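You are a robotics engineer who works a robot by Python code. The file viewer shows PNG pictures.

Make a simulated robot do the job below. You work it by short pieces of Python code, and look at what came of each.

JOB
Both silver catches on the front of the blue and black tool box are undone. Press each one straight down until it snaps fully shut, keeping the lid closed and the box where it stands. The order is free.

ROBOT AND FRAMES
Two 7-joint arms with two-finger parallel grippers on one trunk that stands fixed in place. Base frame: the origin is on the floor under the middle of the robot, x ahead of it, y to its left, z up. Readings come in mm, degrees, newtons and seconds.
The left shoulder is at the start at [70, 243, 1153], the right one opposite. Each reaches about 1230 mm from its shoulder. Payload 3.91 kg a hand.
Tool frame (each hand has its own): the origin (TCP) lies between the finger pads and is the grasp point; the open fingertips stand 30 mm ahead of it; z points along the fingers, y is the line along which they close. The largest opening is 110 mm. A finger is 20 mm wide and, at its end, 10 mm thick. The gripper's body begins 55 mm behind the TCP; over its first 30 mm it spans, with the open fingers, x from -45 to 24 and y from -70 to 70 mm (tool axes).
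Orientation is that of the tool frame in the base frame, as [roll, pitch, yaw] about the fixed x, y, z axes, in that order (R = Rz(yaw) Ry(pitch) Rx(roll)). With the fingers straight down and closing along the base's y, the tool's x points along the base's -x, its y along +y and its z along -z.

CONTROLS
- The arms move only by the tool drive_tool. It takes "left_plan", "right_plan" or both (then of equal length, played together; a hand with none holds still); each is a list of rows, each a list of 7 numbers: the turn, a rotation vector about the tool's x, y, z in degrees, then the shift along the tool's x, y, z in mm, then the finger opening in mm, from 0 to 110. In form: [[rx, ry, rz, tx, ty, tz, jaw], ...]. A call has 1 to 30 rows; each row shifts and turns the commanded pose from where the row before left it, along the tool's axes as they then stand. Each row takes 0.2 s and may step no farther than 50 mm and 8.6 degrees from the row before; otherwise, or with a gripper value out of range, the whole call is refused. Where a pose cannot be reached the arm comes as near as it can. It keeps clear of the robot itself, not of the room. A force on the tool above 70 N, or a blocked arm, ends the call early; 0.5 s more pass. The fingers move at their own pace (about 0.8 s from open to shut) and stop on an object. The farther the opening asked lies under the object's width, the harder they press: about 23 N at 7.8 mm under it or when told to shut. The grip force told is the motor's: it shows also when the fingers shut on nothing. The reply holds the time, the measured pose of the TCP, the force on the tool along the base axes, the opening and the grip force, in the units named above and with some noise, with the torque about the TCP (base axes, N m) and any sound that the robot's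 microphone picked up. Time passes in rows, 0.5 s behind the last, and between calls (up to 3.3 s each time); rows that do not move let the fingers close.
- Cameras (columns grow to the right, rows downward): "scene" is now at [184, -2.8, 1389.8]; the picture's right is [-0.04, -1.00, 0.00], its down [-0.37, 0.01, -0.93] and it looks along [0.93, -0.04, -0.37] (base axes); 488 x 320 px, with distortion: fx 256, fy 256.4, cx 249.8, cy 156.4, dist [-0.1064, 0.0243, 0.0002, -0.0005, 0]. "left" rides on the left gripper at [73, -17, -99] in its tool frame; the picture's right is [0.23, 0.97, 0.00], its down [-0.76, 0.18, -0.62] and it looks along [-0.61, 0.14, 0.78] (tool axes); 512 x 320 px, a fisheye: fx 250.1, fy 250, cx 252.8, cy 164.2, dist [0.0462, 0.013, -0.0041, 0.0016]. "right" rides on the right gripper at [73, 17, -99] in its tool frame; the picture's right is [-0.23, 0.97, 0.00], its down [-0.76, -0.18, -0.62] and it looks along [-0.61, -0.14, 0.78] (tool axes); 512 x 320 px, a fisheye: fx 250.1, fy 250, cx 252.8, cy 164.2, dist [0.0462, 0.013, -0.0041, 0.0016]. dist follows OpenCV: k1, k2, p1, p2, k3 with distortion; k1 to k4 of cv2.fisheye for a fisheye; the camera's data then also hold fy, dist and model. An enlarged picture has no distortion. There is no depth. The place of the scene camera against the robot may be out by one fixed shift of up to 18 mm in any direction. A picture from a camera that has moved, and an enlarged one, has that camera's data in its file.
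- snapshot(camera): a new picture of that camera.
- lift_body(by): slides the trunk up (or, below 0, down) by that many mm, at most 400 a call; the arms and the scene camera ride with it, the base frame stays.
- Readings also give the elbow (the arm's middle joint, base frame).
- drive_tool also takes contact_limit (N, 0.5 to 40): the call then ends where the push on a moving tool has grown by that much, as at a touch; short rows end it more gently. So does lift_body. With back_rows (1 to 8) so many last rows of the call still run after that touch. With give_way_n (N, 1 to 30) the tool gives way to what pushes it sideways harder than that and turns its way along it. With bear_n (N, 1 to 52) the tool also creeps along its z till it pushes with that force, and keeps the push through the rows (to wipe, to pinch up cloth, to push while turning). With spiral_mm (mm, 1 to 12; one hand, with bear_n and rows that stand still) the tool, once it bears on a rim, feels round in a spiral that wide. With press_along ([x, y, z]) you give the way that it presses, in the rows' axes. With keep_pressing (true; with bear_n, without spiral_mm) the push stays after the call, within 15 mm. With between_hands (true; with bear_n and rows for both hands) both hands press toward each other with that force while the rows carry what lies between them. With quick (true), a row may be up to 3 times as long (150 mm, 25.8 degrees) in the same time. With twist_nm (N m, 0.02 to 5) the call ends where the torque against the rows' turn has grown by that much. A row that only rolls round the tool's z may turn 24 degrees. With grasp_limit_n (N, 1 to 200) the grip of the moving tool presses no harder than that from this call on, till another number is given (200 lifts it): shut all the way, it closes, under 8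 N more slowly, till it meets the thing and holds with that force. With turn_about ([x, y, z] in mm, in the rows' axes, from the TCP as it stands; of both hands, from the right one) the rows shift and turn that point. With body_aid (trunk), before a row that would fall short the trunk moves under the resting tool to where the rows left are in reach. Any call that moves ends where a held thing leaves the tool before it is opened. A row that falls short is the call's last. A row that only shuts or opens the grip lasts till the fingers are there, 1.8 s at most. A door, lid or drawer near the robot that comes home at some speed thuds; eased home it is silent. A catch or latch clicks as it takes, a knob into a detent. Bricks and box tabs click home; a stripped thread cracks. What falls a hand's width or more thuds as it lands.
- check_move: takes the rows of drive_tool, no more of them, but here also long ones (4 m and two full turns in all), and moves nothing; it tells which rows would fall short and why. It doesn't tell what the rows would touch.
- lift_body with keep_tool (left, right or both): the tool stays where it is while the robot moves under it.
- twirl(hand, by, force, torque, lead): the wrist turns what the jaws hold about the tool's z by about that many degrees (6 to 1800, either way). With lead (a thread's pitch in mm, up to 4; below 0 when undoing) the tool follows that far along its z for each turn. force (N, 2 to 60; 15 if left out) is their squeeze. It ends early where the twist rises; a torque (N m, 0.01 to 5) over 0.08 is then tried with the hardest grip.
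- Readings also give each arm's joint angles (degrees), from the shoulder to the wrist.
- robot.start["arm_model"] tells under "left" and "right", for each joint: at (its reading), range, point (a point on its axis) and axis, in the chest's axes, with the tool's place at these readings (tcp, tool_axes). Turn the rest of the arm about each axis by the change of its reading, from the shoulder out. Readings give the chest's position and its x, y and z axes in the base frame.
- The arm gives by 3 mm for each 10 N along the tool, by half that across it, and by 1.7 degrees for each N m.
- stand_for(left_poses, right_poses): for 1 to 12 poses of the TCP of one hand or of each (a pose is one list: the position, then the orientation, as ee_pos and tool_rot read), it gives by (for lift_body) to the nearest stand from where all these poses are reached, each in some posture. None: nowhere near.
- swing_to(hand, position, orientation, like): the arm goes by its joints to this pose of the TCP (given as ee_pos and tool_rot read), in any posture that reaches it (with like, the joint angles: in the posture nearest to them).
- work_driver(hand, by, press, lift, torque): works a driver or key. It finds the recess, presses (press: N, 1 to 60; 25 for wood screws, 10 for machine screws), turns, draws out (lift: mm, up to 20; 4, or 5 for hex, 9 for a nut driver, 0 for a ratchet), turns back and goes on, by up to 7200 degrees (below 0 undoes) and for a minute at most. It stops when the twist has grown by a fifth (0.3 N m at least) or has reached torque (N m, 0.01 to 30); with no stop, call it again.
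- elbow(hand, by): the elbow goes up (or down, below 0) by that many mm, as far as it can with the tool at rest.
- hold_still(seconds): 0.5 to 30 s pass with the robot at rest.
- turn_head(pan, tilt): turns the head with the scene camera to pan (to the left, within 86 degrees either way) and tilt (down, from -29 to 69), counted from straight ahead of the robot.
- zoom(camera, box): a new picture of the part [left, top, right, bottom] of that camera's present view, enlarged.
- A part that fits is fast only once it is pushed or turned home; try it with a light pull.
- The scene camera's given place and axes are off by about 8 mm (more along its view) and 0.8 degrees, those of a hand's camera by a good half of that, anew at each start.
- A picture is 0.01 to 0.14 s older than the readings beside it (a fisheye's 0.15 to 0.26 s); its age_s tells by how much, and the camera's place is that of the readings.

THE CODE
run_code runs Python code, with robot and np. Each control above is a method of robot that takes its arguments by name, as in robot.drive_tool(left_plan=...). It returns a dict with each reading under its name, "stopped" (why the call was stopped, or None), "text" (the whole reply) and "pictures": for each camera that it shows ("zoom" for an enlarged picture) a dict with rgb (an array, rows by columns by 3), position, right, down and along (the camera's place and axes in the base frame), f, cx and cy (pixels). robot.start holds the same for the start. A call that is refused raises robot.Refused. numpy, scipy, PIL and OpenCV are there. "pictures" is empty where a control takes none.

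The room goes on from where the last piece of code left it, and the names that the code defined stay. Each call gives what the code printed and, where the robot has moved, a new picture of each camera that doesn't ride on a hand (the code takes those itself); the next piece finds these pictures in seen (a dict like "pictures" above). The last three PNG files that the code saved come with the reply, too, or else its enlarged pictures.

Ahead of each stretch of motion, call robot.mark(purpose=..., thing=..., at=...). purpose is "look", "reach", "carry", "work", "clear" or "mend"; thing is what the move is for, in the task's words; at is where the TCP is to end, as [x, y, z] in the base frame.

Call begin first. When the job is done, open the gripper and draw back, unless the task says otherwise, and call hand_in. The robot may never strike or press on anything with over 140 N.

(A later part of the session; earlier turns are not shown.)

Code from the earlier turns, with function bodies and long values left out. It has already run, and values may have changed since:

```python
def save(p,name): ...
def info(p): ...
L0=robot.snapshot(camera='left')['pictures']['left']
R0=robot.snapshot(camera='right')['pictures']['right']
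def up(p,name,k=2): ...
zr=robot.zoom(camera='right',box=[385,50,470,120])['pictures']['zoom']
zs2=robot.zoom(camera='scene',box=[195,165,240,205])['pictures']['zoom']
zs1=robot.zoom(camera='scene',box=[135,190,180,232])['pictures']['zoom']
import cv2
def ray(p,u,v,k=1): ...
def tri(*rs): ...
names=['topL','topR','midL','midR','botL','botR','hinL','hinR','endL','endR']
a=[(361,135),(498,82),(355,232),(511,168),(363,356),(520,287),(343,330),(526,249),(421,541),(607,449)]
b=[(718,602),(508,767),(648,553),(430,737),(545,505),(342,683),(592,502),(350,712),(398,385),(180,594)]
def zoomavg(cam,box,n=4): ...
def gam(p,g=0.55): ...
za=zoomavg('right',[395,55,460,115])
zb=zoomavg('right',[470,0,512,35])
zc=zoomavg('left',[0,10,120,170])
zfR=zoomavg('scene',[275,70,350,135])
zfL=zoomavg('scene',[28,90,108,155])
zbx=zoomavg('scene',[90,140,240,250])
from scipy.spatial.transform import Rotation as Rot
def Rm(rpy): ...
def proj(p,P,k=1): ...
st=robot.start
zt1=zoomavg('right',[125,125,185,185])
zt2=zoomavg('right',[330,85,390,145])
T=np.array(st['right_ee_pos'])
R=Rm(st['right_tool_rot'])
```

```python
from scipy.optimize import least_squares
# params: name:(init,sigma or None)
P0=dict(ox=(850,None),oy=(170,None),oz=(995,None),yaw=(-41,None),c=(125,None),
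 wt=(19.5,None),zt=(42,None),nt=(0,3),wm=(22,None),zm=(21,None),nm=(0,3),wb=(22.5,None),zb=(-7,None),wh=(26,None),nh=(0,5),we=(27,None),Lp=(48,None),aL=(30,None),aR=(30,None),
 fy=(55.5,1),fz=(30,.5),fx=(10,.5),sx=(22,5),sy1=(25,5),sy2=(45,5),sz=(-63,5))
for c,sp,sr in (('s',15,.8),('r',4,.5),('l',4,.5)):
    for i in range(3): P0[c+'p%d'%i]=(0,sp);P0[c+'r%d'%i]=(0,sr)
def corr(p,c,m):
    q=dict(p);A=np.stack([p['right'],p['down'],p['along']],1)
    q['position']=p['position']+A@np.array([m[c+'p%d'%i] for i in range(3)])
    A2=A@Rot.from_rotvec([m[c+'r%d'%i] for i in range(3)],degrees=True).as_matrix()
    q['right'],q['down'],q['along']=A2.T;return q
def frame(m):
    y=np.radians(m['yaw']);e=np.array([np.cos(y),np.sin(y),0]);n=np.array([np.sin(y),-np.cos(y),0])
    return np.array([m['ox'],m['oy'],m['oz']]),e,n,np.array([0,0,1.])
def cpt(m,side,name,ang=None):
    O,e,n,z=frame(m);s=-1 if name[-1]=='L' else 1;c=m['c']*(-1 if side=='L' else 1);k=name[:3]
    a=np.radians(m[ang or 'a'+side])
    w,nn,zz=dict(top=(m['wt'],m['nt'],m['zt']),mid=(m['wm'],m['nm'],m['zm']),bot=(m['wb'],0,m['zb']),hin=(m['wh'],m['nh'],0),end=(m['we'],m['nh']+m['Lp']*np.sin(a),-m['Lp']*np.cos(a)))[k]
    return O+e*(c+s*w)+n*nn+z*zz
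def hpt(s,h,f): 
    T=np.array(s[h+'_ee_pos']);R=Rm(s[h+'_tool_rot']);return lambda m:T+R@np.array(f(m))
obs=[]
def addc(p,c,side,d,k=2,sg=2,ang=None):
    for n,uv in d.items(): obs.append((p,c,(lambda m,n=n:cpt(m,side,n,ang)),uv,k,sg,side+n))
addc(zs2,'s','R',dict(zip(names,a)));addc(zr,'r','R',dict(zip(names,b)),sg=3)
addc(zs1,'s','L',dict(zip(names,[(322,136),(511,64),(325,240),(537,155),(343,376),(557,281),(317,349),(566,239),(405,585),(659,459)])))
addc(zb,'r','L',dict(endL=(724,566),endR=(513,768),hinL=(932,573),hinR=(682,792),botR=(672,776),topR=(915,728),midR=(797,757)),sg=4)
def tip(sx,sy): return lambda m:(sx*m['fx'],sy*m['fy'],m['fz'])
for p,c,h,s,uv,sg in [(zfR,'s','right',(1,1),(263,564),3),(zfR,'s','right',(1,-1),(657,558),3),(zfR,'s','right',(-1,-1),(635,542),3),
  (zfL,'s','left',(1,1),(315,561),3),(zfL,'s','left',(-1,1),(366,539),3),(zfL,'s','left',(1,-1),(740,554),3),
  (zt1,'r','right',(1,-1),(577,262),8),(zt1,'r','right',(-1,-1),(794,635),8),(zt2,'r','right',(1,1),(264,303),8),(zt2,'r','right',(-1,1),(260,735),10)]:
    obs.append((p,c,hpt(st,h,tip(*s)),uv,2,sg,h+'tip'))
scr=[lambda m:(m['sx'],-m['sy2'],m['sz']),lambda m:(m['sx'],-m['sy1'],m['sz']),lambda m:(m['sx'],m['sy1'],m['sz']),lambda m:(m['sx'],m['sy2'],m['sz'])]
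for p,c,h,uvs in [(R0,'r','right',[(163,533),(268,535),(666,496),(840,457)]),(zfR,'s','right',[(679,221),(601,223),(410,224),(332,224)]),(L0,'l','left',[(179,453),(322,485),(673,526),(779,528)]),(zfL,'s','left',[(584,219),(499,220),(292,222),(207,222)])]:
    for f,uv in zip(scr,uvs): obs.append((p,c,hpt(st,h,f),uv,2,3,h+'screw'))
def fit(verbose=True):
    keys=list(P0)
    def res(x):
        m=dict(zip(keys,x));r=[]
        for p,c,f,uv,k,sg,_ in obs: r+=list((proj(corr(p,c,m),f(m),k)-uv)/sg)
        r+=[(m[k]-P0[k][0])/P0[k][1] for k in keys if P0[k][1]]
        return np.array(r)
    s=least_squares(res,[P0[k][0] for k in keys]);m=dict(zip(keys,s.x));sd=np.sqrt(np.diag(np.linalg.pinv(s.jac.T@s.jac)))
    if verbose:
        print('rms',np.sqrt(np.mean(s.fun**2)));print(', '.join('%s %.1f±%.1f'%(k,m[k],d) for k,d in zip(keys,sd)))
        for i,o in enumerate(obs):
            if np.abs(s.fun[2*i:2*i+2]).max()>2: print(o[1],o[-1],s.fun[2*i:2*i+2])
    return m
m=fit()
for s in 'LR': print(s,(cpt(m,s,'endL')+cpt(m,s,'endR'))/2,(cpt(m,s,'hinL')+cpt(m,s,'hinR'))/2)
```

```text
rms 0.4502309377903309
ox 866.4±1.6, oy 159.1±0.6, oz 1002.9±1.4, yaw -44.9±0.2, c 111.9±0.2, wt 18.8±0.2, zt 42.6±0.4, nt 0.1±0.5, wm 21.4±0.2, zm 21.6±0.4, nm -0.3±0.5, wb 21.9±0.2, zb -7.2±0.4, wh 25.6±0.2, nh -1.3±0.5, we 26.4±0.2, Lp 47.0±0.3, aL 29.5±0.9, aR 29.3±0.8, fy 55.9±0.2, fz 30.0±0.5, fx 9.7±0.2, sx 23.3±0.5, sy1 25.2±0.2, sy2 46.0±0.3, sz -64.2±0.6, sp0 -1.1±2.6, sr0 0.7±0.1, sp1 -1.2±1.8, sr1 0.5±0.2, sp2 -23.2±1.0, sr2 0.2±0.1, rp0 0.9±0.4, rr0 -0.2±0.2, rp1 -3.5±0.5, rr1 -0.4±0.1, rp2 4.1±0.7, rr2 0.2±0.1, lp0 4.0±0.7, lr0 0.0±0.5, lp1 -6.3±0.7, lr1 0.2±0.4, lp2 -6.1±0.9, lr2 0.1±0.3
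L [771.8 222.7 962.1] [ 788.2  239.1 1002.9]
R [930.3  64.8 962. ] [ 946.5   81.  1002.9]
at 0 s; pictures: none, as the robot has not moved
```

```python
O,e,n,Z=frame(m)
def loc(P): d=P-O;return np.array([d@e,d@n,d@Z])
def T2(p1,c1,uv1,p2,c2,uv2,k1=2,k2=2):
    P,er=tri(ray(corr(p1,c1,m),*uv1,k1),ray(corr(p2,c2,m),*uv2,k2));return loc(P),er
for nm,u,v in [('ribTL',(545,212),(338,750)),('ribTR',(582,200),(290,793)),('ribBL',(562,617),(108,592)),('ribBR',(598,598),(75,628)),('spot',(433,50),(630,748)),('spot2',(215,178),(930,458)),('lipR',(130,295),(1000,272))]:
    print(nm,T2(zs2,'s',u,zr,'r',v))
print('knot',T2(zbx,'s',(1222,570),zr,'r',(138,510),3,2))
print('knot2',T2(zbx,'s',(832,781),zb,'r',(316,886),3,2))
print('knot3',T2(zbx,'s',(323,923),zb,'r',(817,380),3,2))
print('lidspot',T2(zbx,'s',(1127,161),zr,'r',(800,908),3,2))
def onplane(p,c,uv,axis,val,k=2):
    o,d=ray(corr(p,c,m),*uv,k);ol=loc(o);dl=np.array([d@e,d@n,d@Z]);t=(val-ol[axis])/dl[axis];return ol+t*dl
for nn in (0,-4,-8,-12):
    print('seam',nn,onplane(zs2,'s',(200,287),1,nn),onplane(zr,'r',(800,450),1,nn))
for nn in (-5,-10,-15,-20):
    print('foot',nn,onplane(zbx,'s',(900,708),1,nn,3),onplane(zr,'r',(500,228),1,nn))
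for nn in (20,16,12,8,0,-8):
    print('tab',nn,onplane(za,'r',(342,428),1,nn),onplane(za,'r',(217,550),1,nn),onplane(zb,'r',(645,668),1,nn),onplane(zb,'r',(560,745),1,nn))
print('edge',onplane(zbx,'s',(1000,745),2,-105,3),onplane(zbx,'s',(1400,525),2,-105,3))
```

```text
ribTL (array([144.3,  -2.3,   5.9]), [0.4, 0.4])
ribTR (array([155.9,  -3.6,   4.5]), [0.0, 0.0])
ribBL (array([144.2,  -2.7, -95.9]), [0.2, 0.2])
ribBR (array([155.2,  -3. , -95.8]), [0.2, 0.2])
spot (array([118. ,  -5.5,  52.1]), [0.2, 0.2])
spot2 (array([60.5, -5.6, 42.5]), [0.4, 0.4])
lipR (array([34.2,  1.1, 27.6]), [1.5, 1.5])
knot (array([ 126. ,    4.3, -101.6]), [0.7, 0.7])
knot2 (array([ -63.7,    4. , -102.3]), [0.6, 0.6])
knot3 (array([-221.2,   -7.8,  -88.7]), [20.1, 20.1])
lidspot (array([121.9, -38.6,  76.2]), [0.5, 0.5])
seam 0 [50.5  0.  24. ] [67.   0.  26.5]
seam -4 [53.4 -4.  21.6] [65.8 -4.  22.5]
seam -8 [56.2 -8.  19.2] [64.6 -8.  18.4]
seam -12 [ 59.1 -12.   16.7] [ 63.4 -12.   14.3]
foot -5 [-28.2  -5.  -93.4] [ 43.1  -5.  -92.8]
foot -10 [-25.3 -10.  -97.4] [ 41.2 -10.  -99.7]
foot -15 [ -22.4  -15.  -101.4] [  39.3  -15.  -106.6]
foot -20 [ -19.5  -20.  -105.4] [  37.4  -20.  -113.5]
tab 20 [101.8  20.  -34.4] [125.   20.  -33.7] [-112.1   20.   -33. ] [-91.7  20.  -34.5]
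tab 16 [101.   16.  -39.6] [124.5  16.  -38.9] [-115.8   16.   -38.2] [-95.2  16.  -39.7]
tab 12 [100.2  12.  -44.8] [124.   12.  -44.1] [-119.5   12.   -43.4] [-98.6  12.  -44.9]
tab 8 [ 99.3   8.  -50. ] [123.4   8.  -49.3] [-123.3    8.   -48.6] [-102.1    8.   -50.1]
tab 0 [ 97.7   0.  -60.4] [122.4   0.  -59.7] [-130.7    0.   -58.9] [-109.     0.   -60.5]
tab -8 [ 96.   -8.  -70.8] [121.4  -8.  -70.1] [-138.2   -8.   -69.3] [-115.9   -8.   -70.9]
edge [  -7.6   28.2 -105. ] [ 207.7   30.4 -105. ]
at 0 s; pictures: none, as the robot has not moved
```

```python
def W(l): return O+e*l[0]+n*l[1]+Z*l[2]
def Rtool(phi):
    p=np.radians(phi);z=-n*np.sin(p)-Z*np.cos(p);x=n*np.cos(p)-Z*np.sin(p);return np.stack([x,np.cross(z,x),z],1)
def rows_from(T,R,poses,jaws):
    rows=[]
    for (T1,R1),j in zip(poses,jaws):
        rows.append([float(v) for v in list(Rot.from_matrix(R.T@R1).as_rotvec(degrees=True))+list(R.T@(T1-T))+[j]]);T,R=T1,R1
    return rows
PHI=45;Rt=Rtool(PHI)
def tcp_for(tipl): return W(tipl)-30*Rt[:,2]
T0=np.array(st['right_ee_pos']);Rr0=Rm(st['right_tool_rot'])
T1=tcp_for([108,32,25])
N=13
ss=[(1-np.cos(np.pi*(i+1)/N))/2 for i in range(N)]
rv=Rot.from_matrix(Rr0.T@Rt).as_rotvec()
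Cc=T1+np.array([0,0,110.])+n*35
poses=[((1-s)**2*T0+2*s*(1-s)*Cc+s*s*T1,Rr0@Rot.from_rotvec(rv*s).as_matrix()) for s in ss]
rows=rows_from(T0,Rr0,poses,[0]*N)
print(np.array(rows));print(T1,Rot.from_matrix(Rt).as_euler('xyz',degrees=True))
print(robot.check_move(right_plan=rows)['text'])
more=[(tcp_for(t),Rt) for t in ([108,20,-45],[108,3,-52],[108,45,0],[-108,40,10],[-108,20,-45],[-108,3,-52],[-108,120,80])]
print(robot.check_move(right_plan=rows_from(T0,Rr0,poses+more,[0]*(N+7)))['text'])
```

```text
[[ -0.3  -0.6  -0.6  -1.4   6.3   2.9   0. ]
 [ -0.8  -1.8  -1.8  -4.2  18.    8.6   0. ]
 [ -1.2  -2.9  -2.9  -7.   27.   14.5   0. ]
 [ -1.6  -3.9  -3.8  -9.4  32.   20.3   0. ]
 [ -1.9  -4.6  -4.6 -10.7  32.4  25.6   0. ]
 [ -2.1  -5.   -5.  -10.4  28.8  29.7   0. ]
 [ -2.1  -5.2  -5.1  -8.1  22.6  31.6   0. ]
 [ -2.1  -5.   -5.   -4.3  15.5  30.9   0. ]
 [ -1.9  -4.6  -4.6  -0.2   9.1  27.5   0. ]
 [ -1.6  -3.9  -3.8   3.1   4.4  22.1   0. ]
 [ -1.2  -2.9  -2.9   4.5   1.6  15.7   0. ]
 [ -0.8  -1.8  -1.8   3.8   0.4   9.2   0. ]
 [ -0.3  -0.6  -0.6   1.5   0.    3.    0. ]]
[ 905.2   45.2 1049.2] [ 180.    45.  -134.9]
every row is in reach
every row is in reach
at 0 s; pictures: scene
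```

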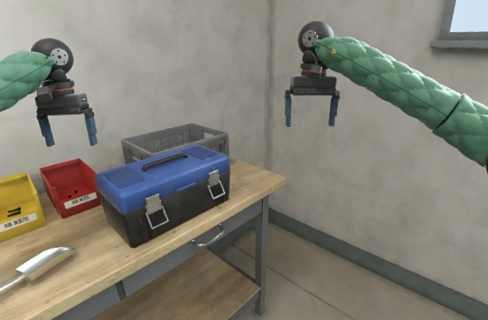

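```python
T1=tcp_for([108,20,-5]);Cc=T1+np.array([0,0,130.])+n*40
N=14;ss=[(1-np.cos(np.pi*(i+1)/N))/2 for i in range(N)]
poses=[((1-s)**2*T0+2*s*(1-s)*Cc+s*s*T1,Rr0@Rot.from_rotvec(rv*s).as_matrix()) for s in ss]
rows=rows_from(T0,Rr0,poses,[0]*N)
robot.mark(purpose='reach',thing='right silver catch of the tool box',at=[float(v) for v in T1])
r1=robot.drive_tool(right_plan=rows);print(r1['text'])
def tipl(r): return loc(np.array(r['right_ee_pos'])+30*Rm(r['right_tool_rot'])[:,2])
print(tipl(r1))
R1=robot.snapshot(camera='right')['pictures']['right'];up(gam(R1,.7),'a.png')
h1=zoomavg('right',[170,20,330,170]);up(gam(h1,.6),'b.png')
s1=zoomavg('scene',[190,150,260,210]);up(gam(s1,.7),'c.png')
```

```text
clock: 4.0
left_ee_pos: [797.1, 437.5, 1226.2]
left_tool_rot: [-180.0, -0.1, -180.0]
left_ft_force: [0.4, 0.5, -0.5]
left_wrist_torque: [-0.03, 0.05, 0.0]
left_gripper_width: 110.3
left_grasp_force: 0.1
left_joint angles: [97.0, 55.7, -69.8, 90.2, 94.0, -115.5, 36.0]
left_elbow: [397.3, 671.3, 1207.1]
right_ee_pos: [911.7, 51.8, 1020.9]
right_tool_rot: [179.9, 45.1, -135.1]
right_ft_force: [0.4, -0.1, -0.1]
right_wrist_torque: [0.01, -0.03, 0.01]
right_gripper_width: 0.0
right_grasp_force: 18.2
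right_joint angles: [85.5, 29.6, -82.6, 94.6, -111.2, 52.9, -155.4]
right_elbow: [558.1, -478.7, 1119.7]
right joints allow a turn about the tool's z of: [360.0, -20.0]
trunk travel left (down, up): [-598.0, 342.0]
chest position: [12.7, 2.0, 1152.6]
chest axes: [[0.9999, 0.0, -0.0105], [0.0, 1.0, -0.0023], [0.0105, 0.0023, 0.9999]]
head pan, tilt: [-2.3, 21.1]
[107.9  22.7  -3.2]
at 4 s; pictures: scene, a.png, b.png, c.png
```

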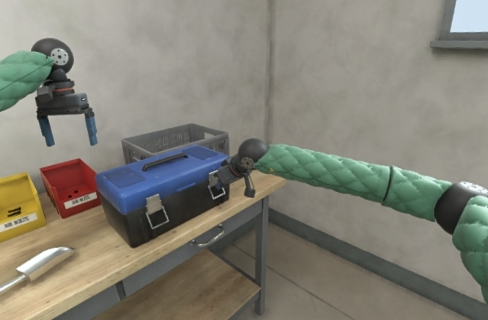

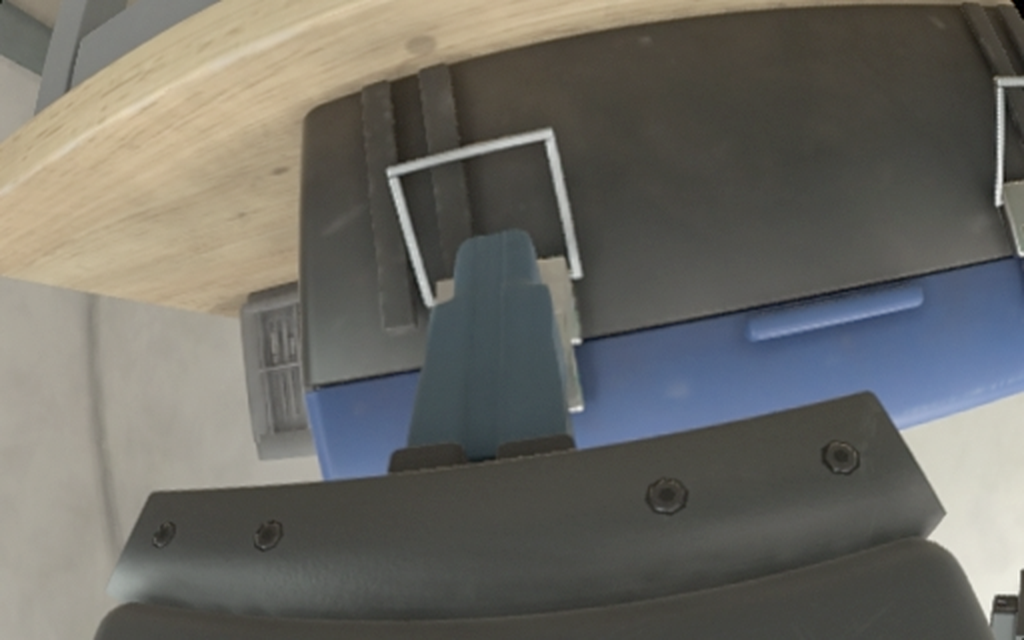

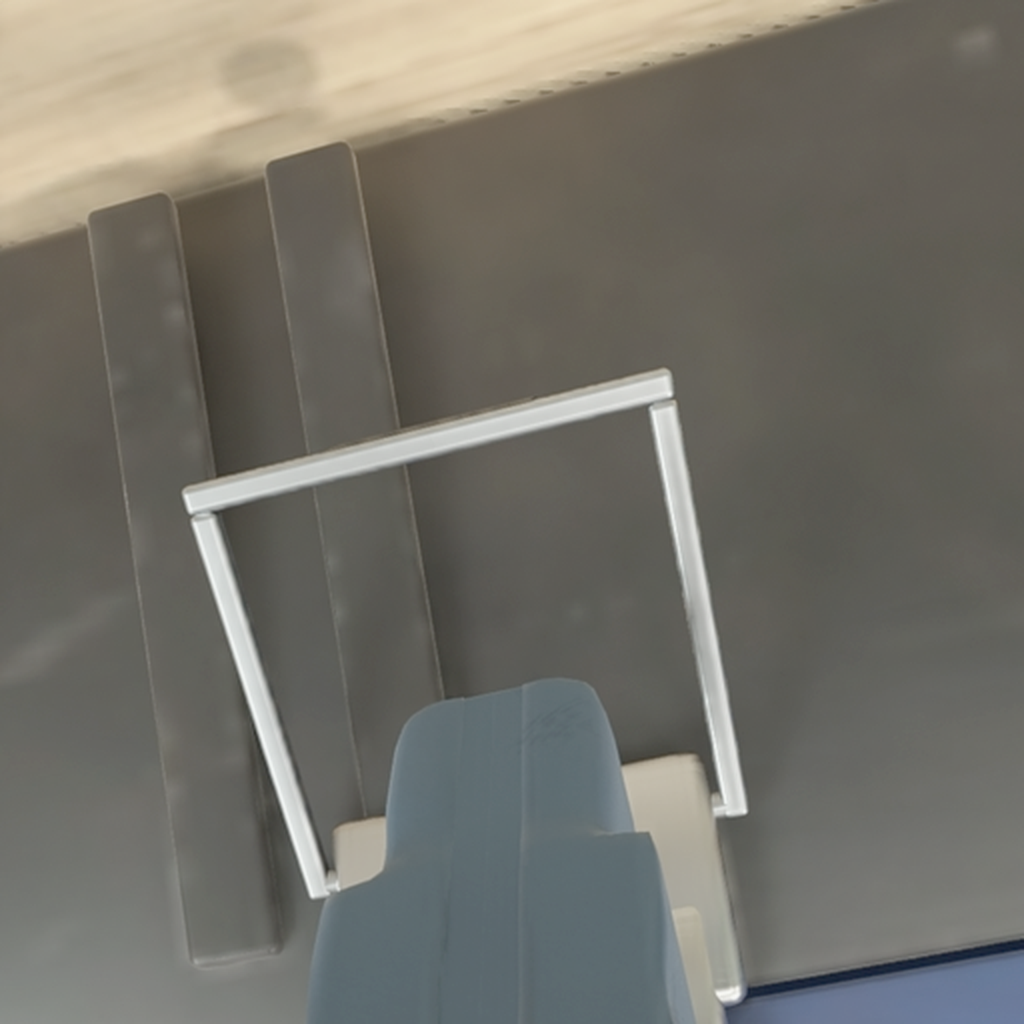

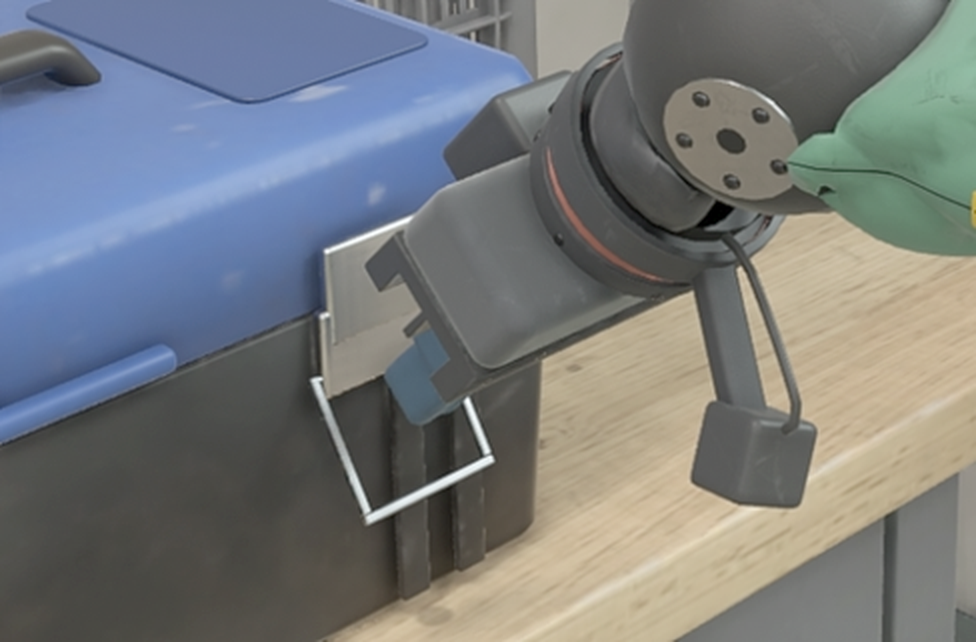

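```python
sn=robot.snapshot(camera='right');print(sn.keys())
for i in range(3):
    sn=robot.snapshot(camera='right');print(sn['pictures']['right']['position'],h1['position'], tipl(sn) if 'right_ee_pos' in sn else '')
for nm in ('endL','endR','hinL','hinR','botL','botR','midL'): print(nm,proj(corr(h1,'r',m),cpt(m,'R',nm),2),proj(corr(s1,'s',m),cpt(m,'R',nm),2))
T=np.array(r1['right_ee_pos']);R=Rm(r1['right_tool_rot']);print(R.T@(h1['position']-T))
for q in [(10,0,30),(-10,0,30),(10,8,30),(-10,8,30)]: print(q,proj(corr(h1,'r',m),T+R@np.array(q),2),proj(corr(s1,'s',m),T+R@np.array(q),2))
addc(h1,'r','R',dict(endL=(670,384),endR=(185,502),hinL=(739,803),hinR=(316,886),botL=(698,754),botR=(333,825),midL=(738,1000)),sg=4)
m2=fit()
for s in 'LR': print(s,loc((cpt(m2,s,'endL')+cpt(m2,s,'endR'))/2),loc((cpt(m2,s,'hinL')+cpt(m2,s,'hinR'))/2))
```

```text
dict_keys(['stopped', 'text', 'taken', 'pictures'])
[ 814.7  -21.9 1038.8] [ 814.7  -21.9 1038.8] 
[ 814.7  -21.9 1038.8] [ 814.7  -21.9 1038.8] 
[ 814.7  -21.9 1038.8] [ 814.7  -21.9 1038.8] 
endL [690.1 380.5] [367.3 520.7]
endR [210.4 498.6] [491.6 459.2]
hinL [757.6 809.2] [315.  380.2]
hinR [337.3 892.4] [437.7 326.2]
botL [714.5 753.6] [328.1 397.8]
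botR [354.2 827.4] [432.8 350.8]
midL [755.1 997.9] [323.9 314.8]
[ 72.5  16.4 -98.1]
(10, 0, 30) [513.4 688. ] [434.4 416.9]
(-10, 0, 30) [559.  853.3] [402.7 362.4]
(10, 8, 30) [593.9 670.7] [415.1 426. ]
(-10, 8, 30) [633.2 838.8] [383.2 371.1]
rms 0.5932056428373642
ox 869.2±0.5, oy 159.4±0.4, oz 1001.6±0.4, yaw -45.0±0.2, c 112.2±0.1, wt 18.9±0.2, zt 42.8±0.3, nt -0.1±0.5, wm 21.5±0.2, zm 22.0±0.3, nm -0.2±0.5, wb 22.1±0.2, zb -6.9±0.3, wh 25.8±0.2, nh -1.5±0.4, we 26.6±0.2, Lp 46.9±0.2, aL 29.2±0.9, aR 30.0±0.7, fy 55.7±0.2, fz 30.0±0.5, fx 9.6±0.2, sx 23.1±0.4, sy1 25.2±0.2, sy2 46.0±0.3, sz -63.7±0.5, sp0 -2.2±2.5, sr0 0.8±0.1, sp1 0.4±1.4, sr1 0.6±0.2, sp2 -22.7±0.9, sr2 0.3±0.1, rp0 1.4±0.2, rr0 -0.4±0.1, rp1 -4.0±0.5, rr1 -0.6±0.1, rp2 4.8±0.5, rr2 0.4±0.1, lp0 4.0±0.7, lr0 0.0±0.5, lp1 -6.5±0.7, lr1 0.2±0.4, lp2 -5.7±0.8, lr2 0.1±0.3
L [-110.4   19.2  -42.3] [-110.4   -3.7   -1.4]
R [114.   19.8 -42. ] [114.   -3.7  -1.4]
at 4 s; pictures: none, as the robot has not moved
```

```python
m=m2;O,e,n,Z=frame(m)
cur=tipl(r1);print(cur)
def lrows(cur,pts,jaw=0):
    rows=[]
    for p in pts:
        d=np.array(p,float)-cur;cur=np.array(p,float)
        rows.append([0,0,0]+[float(v) for v in Rt.T@(e*d[0]+n*d[1]+Z*d[2])]+[jaw])
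    return rows
def rep(r):
    F=np.array(r['right_ft_force']);print('t',r['clock'],'stopped',r['stopped'],'tip',tipl(r),'F(e,n,z)',np.array([F@e,F@n,F@Z]),'rot',r['right_tool_rot'])
    for l in r['text'].split('\n'):
        if not l.startswith(('left_','right_','chest','head','trunk','clock','right joints')): print('  ',l)
def look():
    global hh,sh
    hh=zoomavg('right',[170,50,340,210],2);up(gam(hh,.6),'b.png')
    sh=zoomavg('scene',[125,150,260,250],2);up(gam(sh,.7),'c.png')
robot.mark(purpose='work',thing='right silver catch of the tool box',at=[float(v) for v in tcp_for([107,3,-49])])
pts=[(106.5,22,-8),(107,20,-16),(107,19.5,-24),(107,19.5,-31),(107,19.5,-35),(107,19.5,-38),(107,19.5,-40.5),(107,19.5,-43)]
r2=robot.drive_tool(right_plan=lrows(cur,pts),contact_limit=12);rep(r2);look()
```

```text
[106.1  24.9  -1.9]
t 6.7 stopped stopped in row 8 (right hand): the force on the tool changed by as much as was asked; the commanded pose now lies on the row's line, as far along as the tool got tip [107.3  19.6 -34. ] F(e,n,z) [1.4 0.7 1.4] rot [-179.9, 45.5, -134.9]
   stopped in row 8 (right hand): the force on the tool changed by as much as was asked; the commanded pose now lies on the row's line, as far along as the tool got
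at 7 s; pictures: scene, b.png, c.png
```

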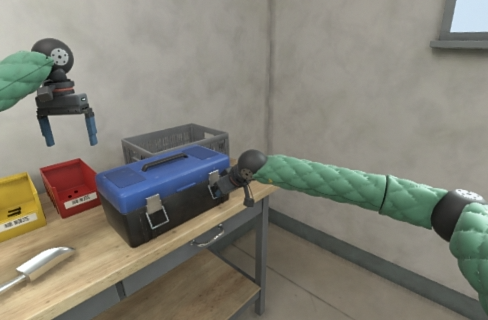

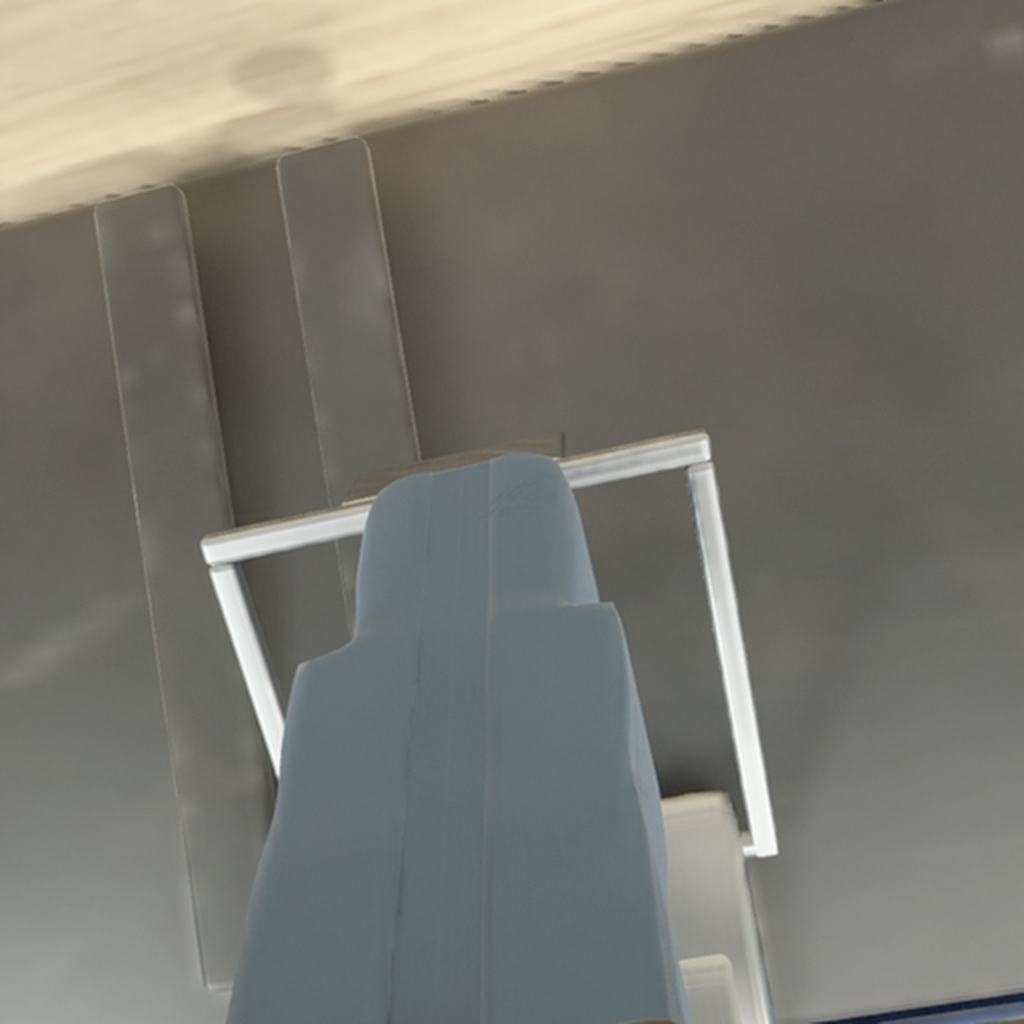

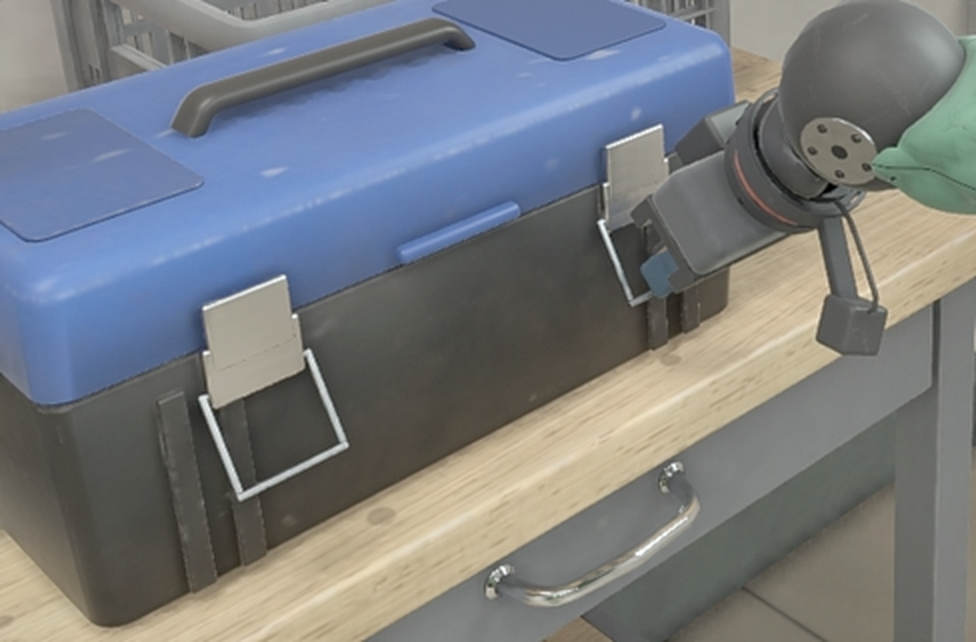

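```python
for nm in ('endL','endR','hinL','botL','topL','topR'): print(nm,proj(corr(hh,'r',m),cpt(m,'R',nm),2),proj(corr(sh,'s',m),cpt(m,'R',nm),2),proj(corr(sh,'s',m),cpt(m,'L',nm),2))
print('tab',T2(hh,'r',(564,434),za,'r',(342,428)),T2(hh,'r',(356,478),za,'r',(217,550)))
s2=zoomavg('scene',[195,165,245,210]);up(gam(s2,.7),'a.png')
h2=zoomavg('right',[215,95,295,145]);up(gam(h2,.6),'b.png')
```

```text
endL [693.4 441.3] [631.9 304.5] [239.2 498.2]
endR [195.1 549.1] [704.7 268.5] [347.2 444.9]
hinL [757.6 843.9] [600.9 222.9] [202.3 398.1]
botL [714.2 789.2] [608.7 232.8] [214.1 409.3]
topL [ 768.5 1239.7] [608.3 147.3] [204.7 308.3]
topR [ 437.2 1281.1] [662.  125.9] [285.  276.3]
tab (array([ 99.4,   8.9, -48.5]), [0.3, 0.3]) (array([123.6,   8.2, -48.9]), [0.1, 0.1])
at 7 s; pictures: a.png, b.png
```

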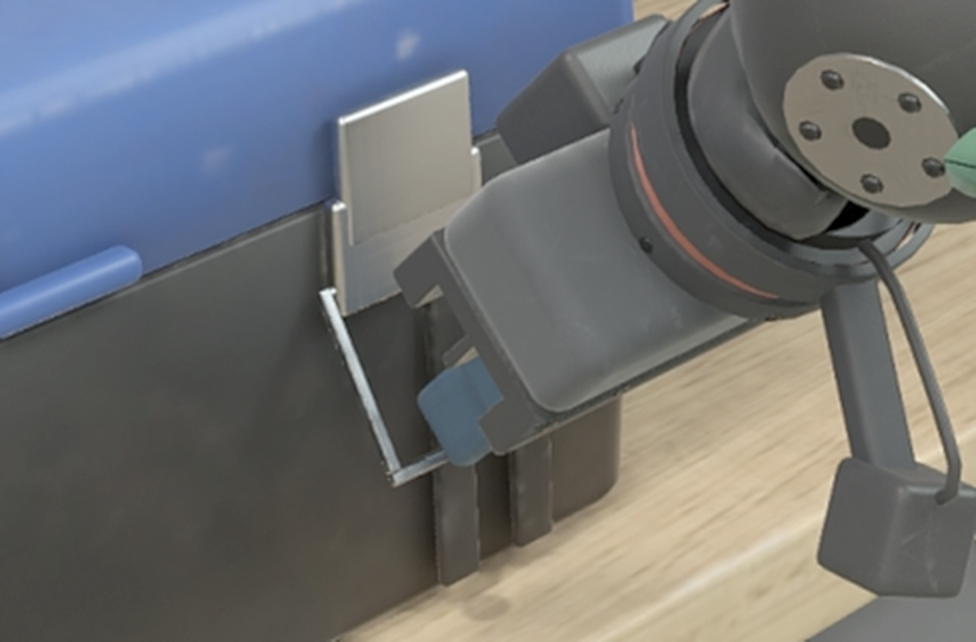

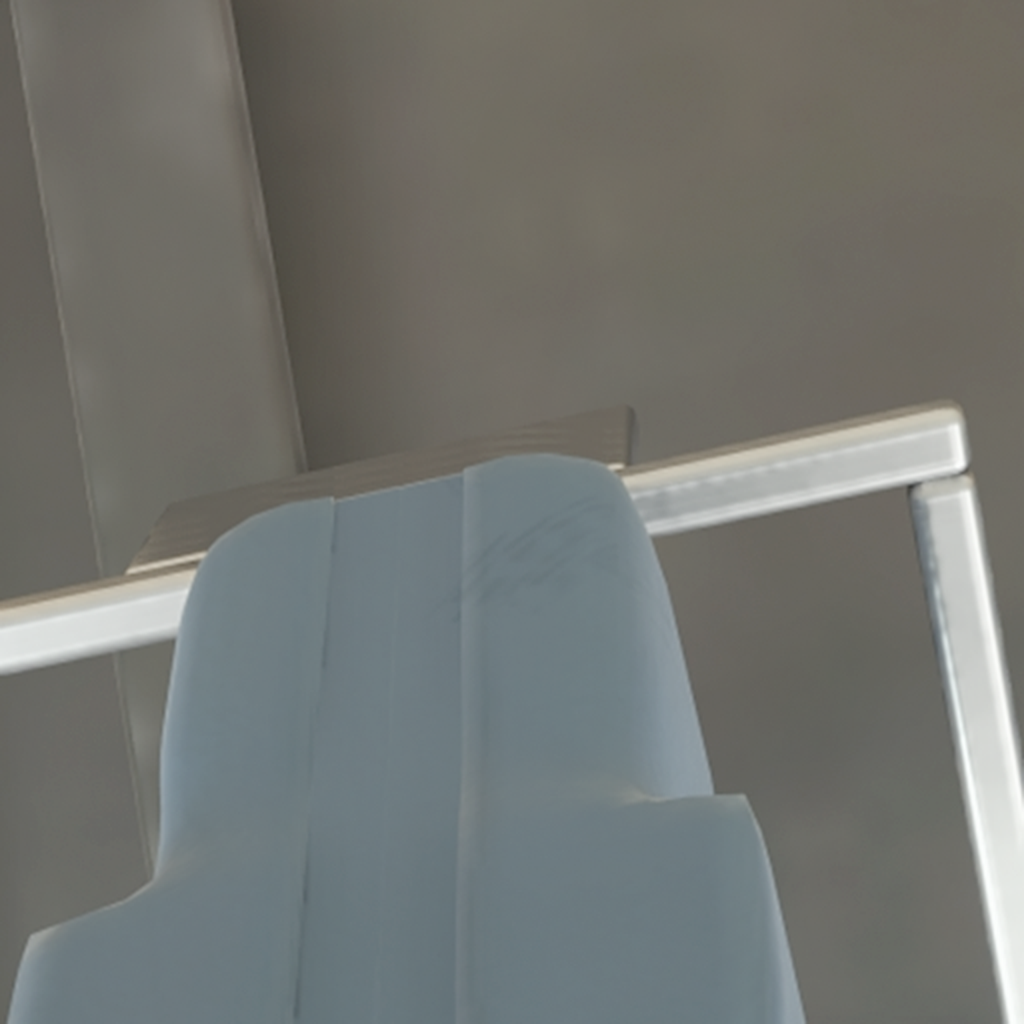

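```python
cur=tipl(r2)
def arc(th,ec,base,pre=1.0):
    t=np.radians(th);t0=np.radians(30)
    return (ec,base[0]+(47+pre)*np.sin(t)-47*np.sin(t0),base[1]-(47+pre)*np.cos(t)+47*np.cos(t0))
base=(26.0,-40.4)
pts=[(107,23.8,-36.6),(107,26.6,-39.9)]+[arc(t,107,base) for t in (27,24,21,18,15)]
print(np.array(pts))
r3=robot.drive_tool(right_plan=lrows(cur,pts),contact_limit=15);rep(r3);look()
```

```text
[[107.   23.8 -36.6]
 [107.   26.6 -39.9]
 [107.   24.3 -42.5]
 [107.   22.  -43.5]
 [107.   19.7 -44.5]
 [107.   17.3 -45.3]
 [107.   14.9 -46.1]]
t 8.3 stopped stopped in row 6 (right hand): the force on the tool changed by as much as was asked; the commanded pose now lies on the row's line, as far along as the tool got tip [105.6  22.4 -42.9] F(e,n,z) [ 0.6 -0.2  2.8] rot [-179.6, 45.1, -134.7]
   stopped in row 6 (right hand): the force on the tool changed by as much as was asked; the commanded pose now lies on the row's line, as far along as the tool got
at 8 s; pictures: scene, b.png, c.png
```

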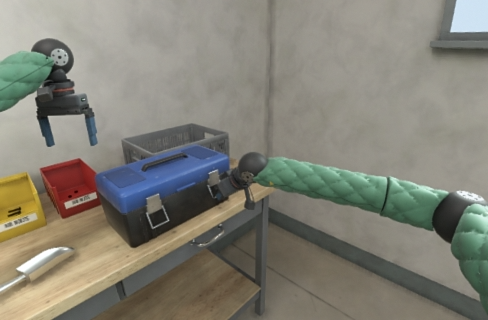

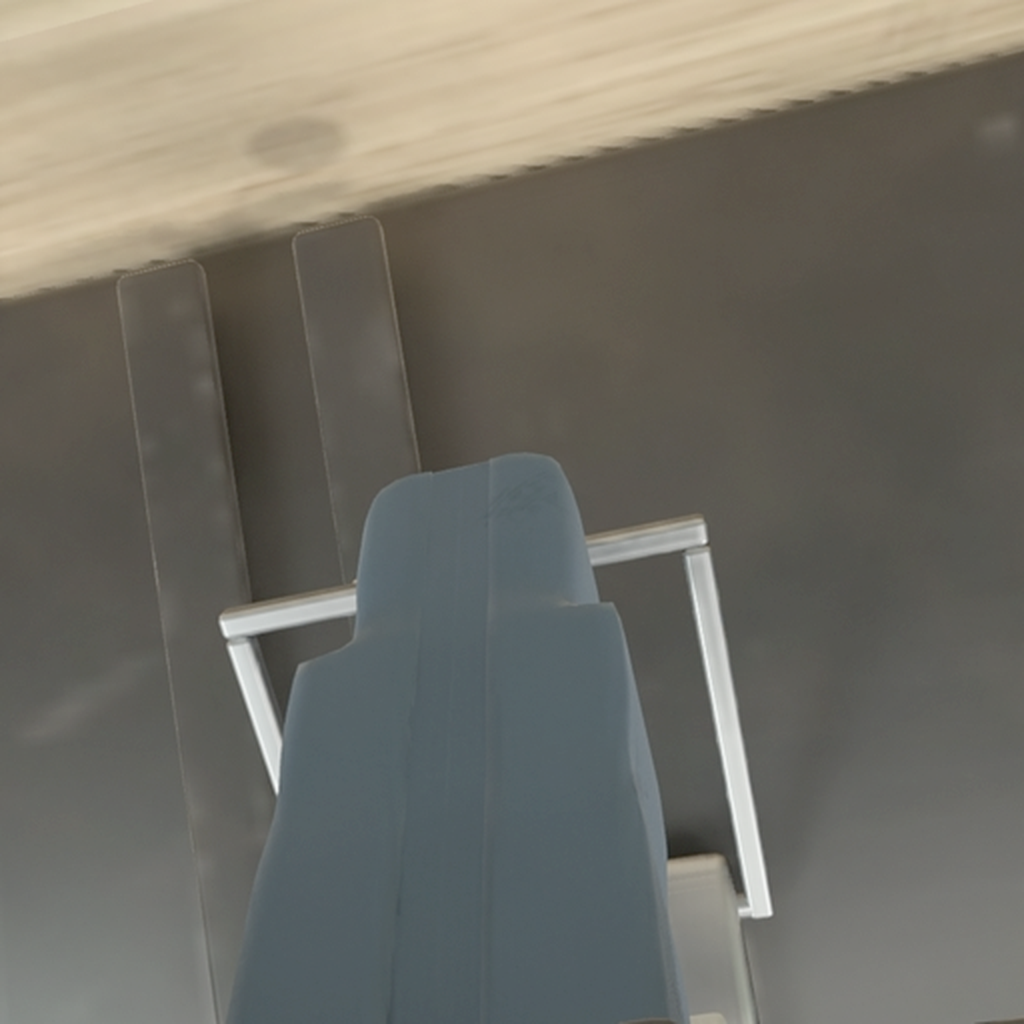

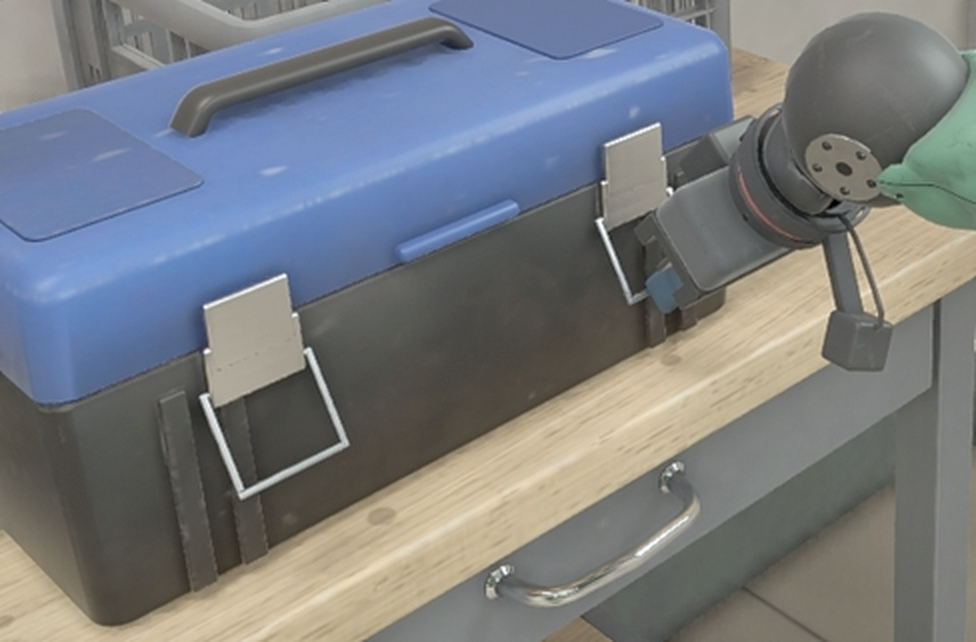

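```python
R3=robot.snapshot(camera='right')['pictures']['right'];up(gam(R3,.6),'a.png')
h3=zoomavg('right',[470,50,512,160]);up(gam(h3,.6),'b.png')
h4=zoomavg('right',[260,160,320,225]);up(gam(h4,.6),'c.png')
```

```text
at 8 s; pictures: a.png, b.png, c.png
```

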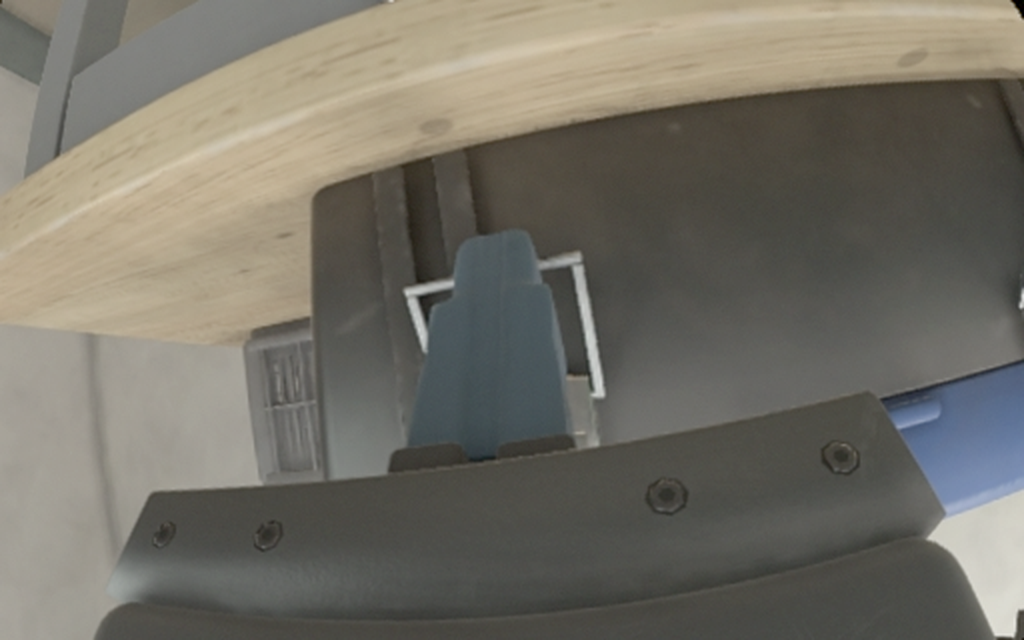

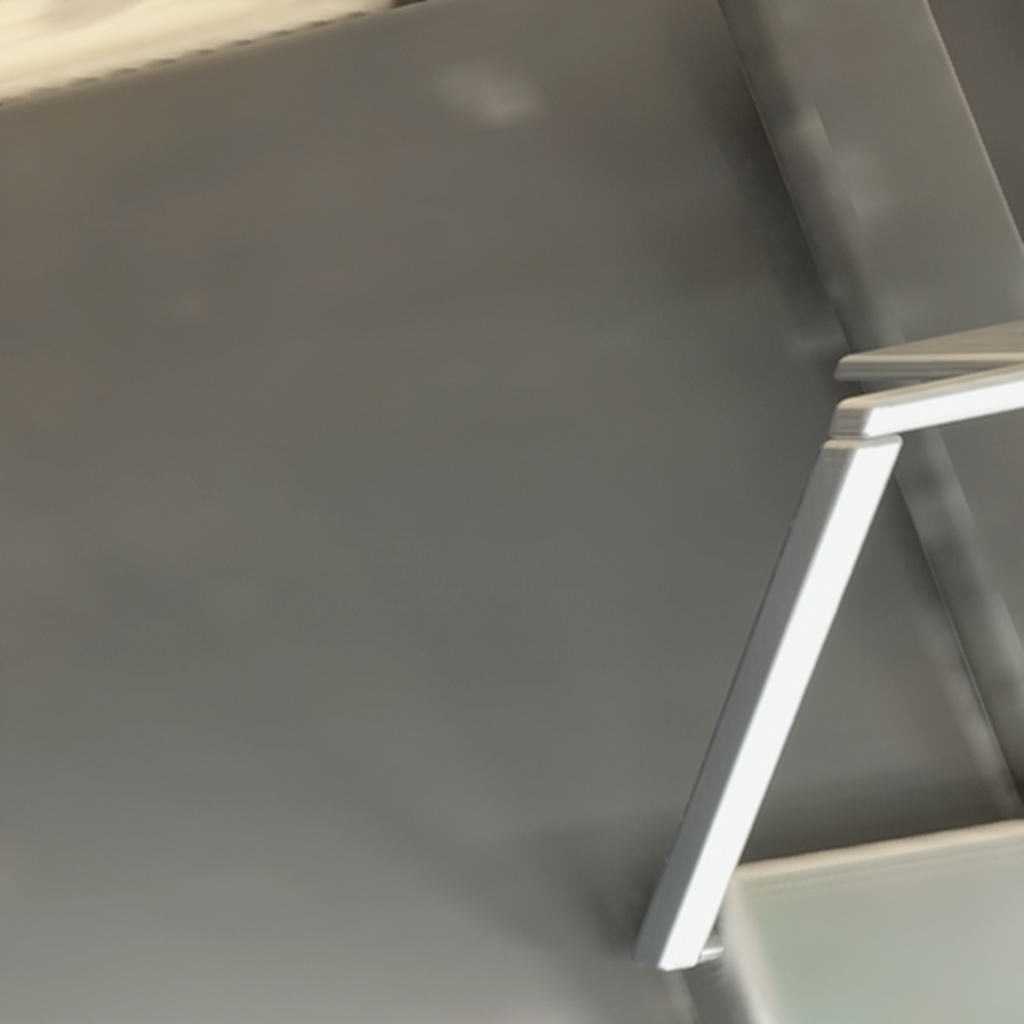

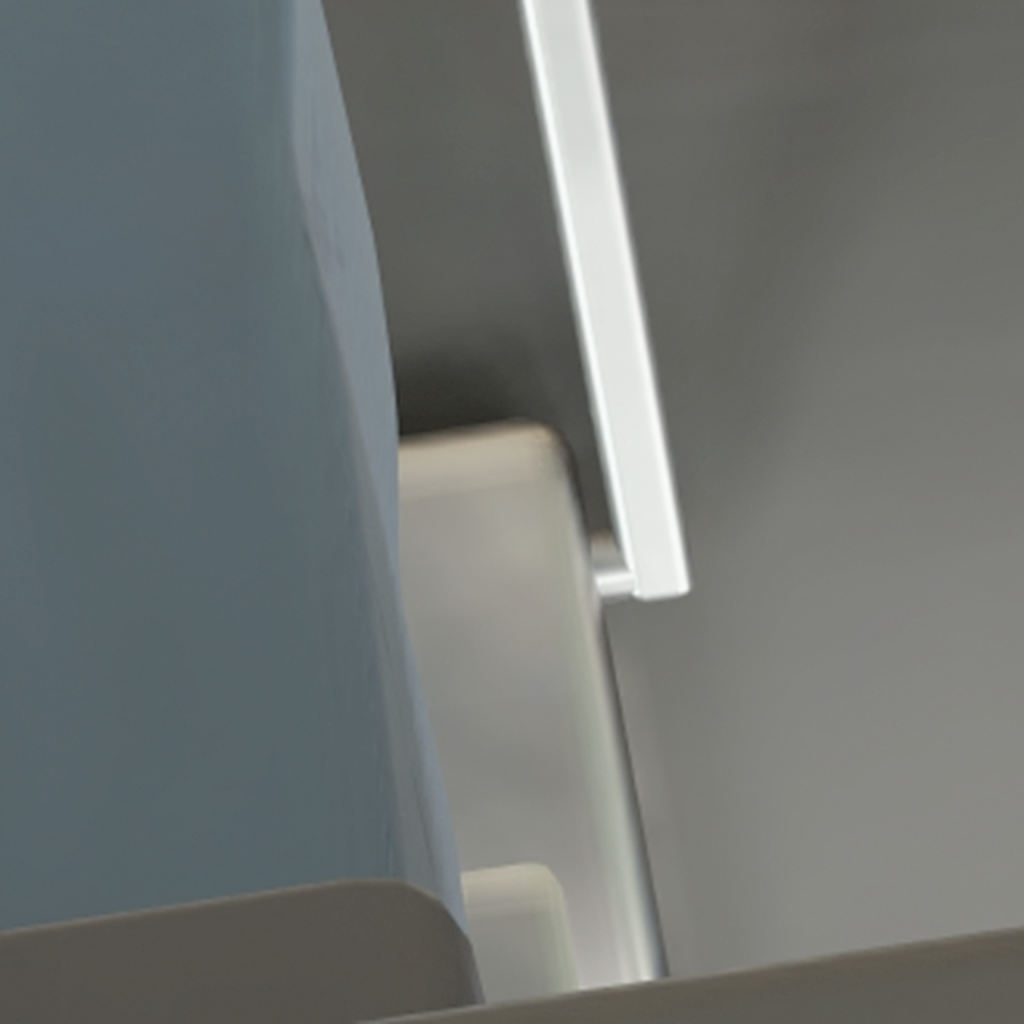

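```python
sA=zoomavg('scene',[195,165,245,210]);up(gam(sA,.7),'a.png')
cur=tipl(r3)
pts=[cur+np.array([0,-1.0,-1.9])*k for k in (1,2,3,3,3)]
r4=robot.drive_tool(right_plan=lrows(cur,pts));rep(r4)
sB=zoomavg('scene',[195,165,245,210]);up(gam(sB,.7),'b.png')
hh=zoomavg('right',[170,50,340,210],2);up(gam(hh,.6),'c.png')
```

```text
t 9.6 stopped None tip [106.6  22.3 -43.2] F(e,n,z) [-0.7  8.2 13.4] rot [179.9, 45.6, -135.0]
at 10 s; pictures: scene, a.png, b.png, c.png
```

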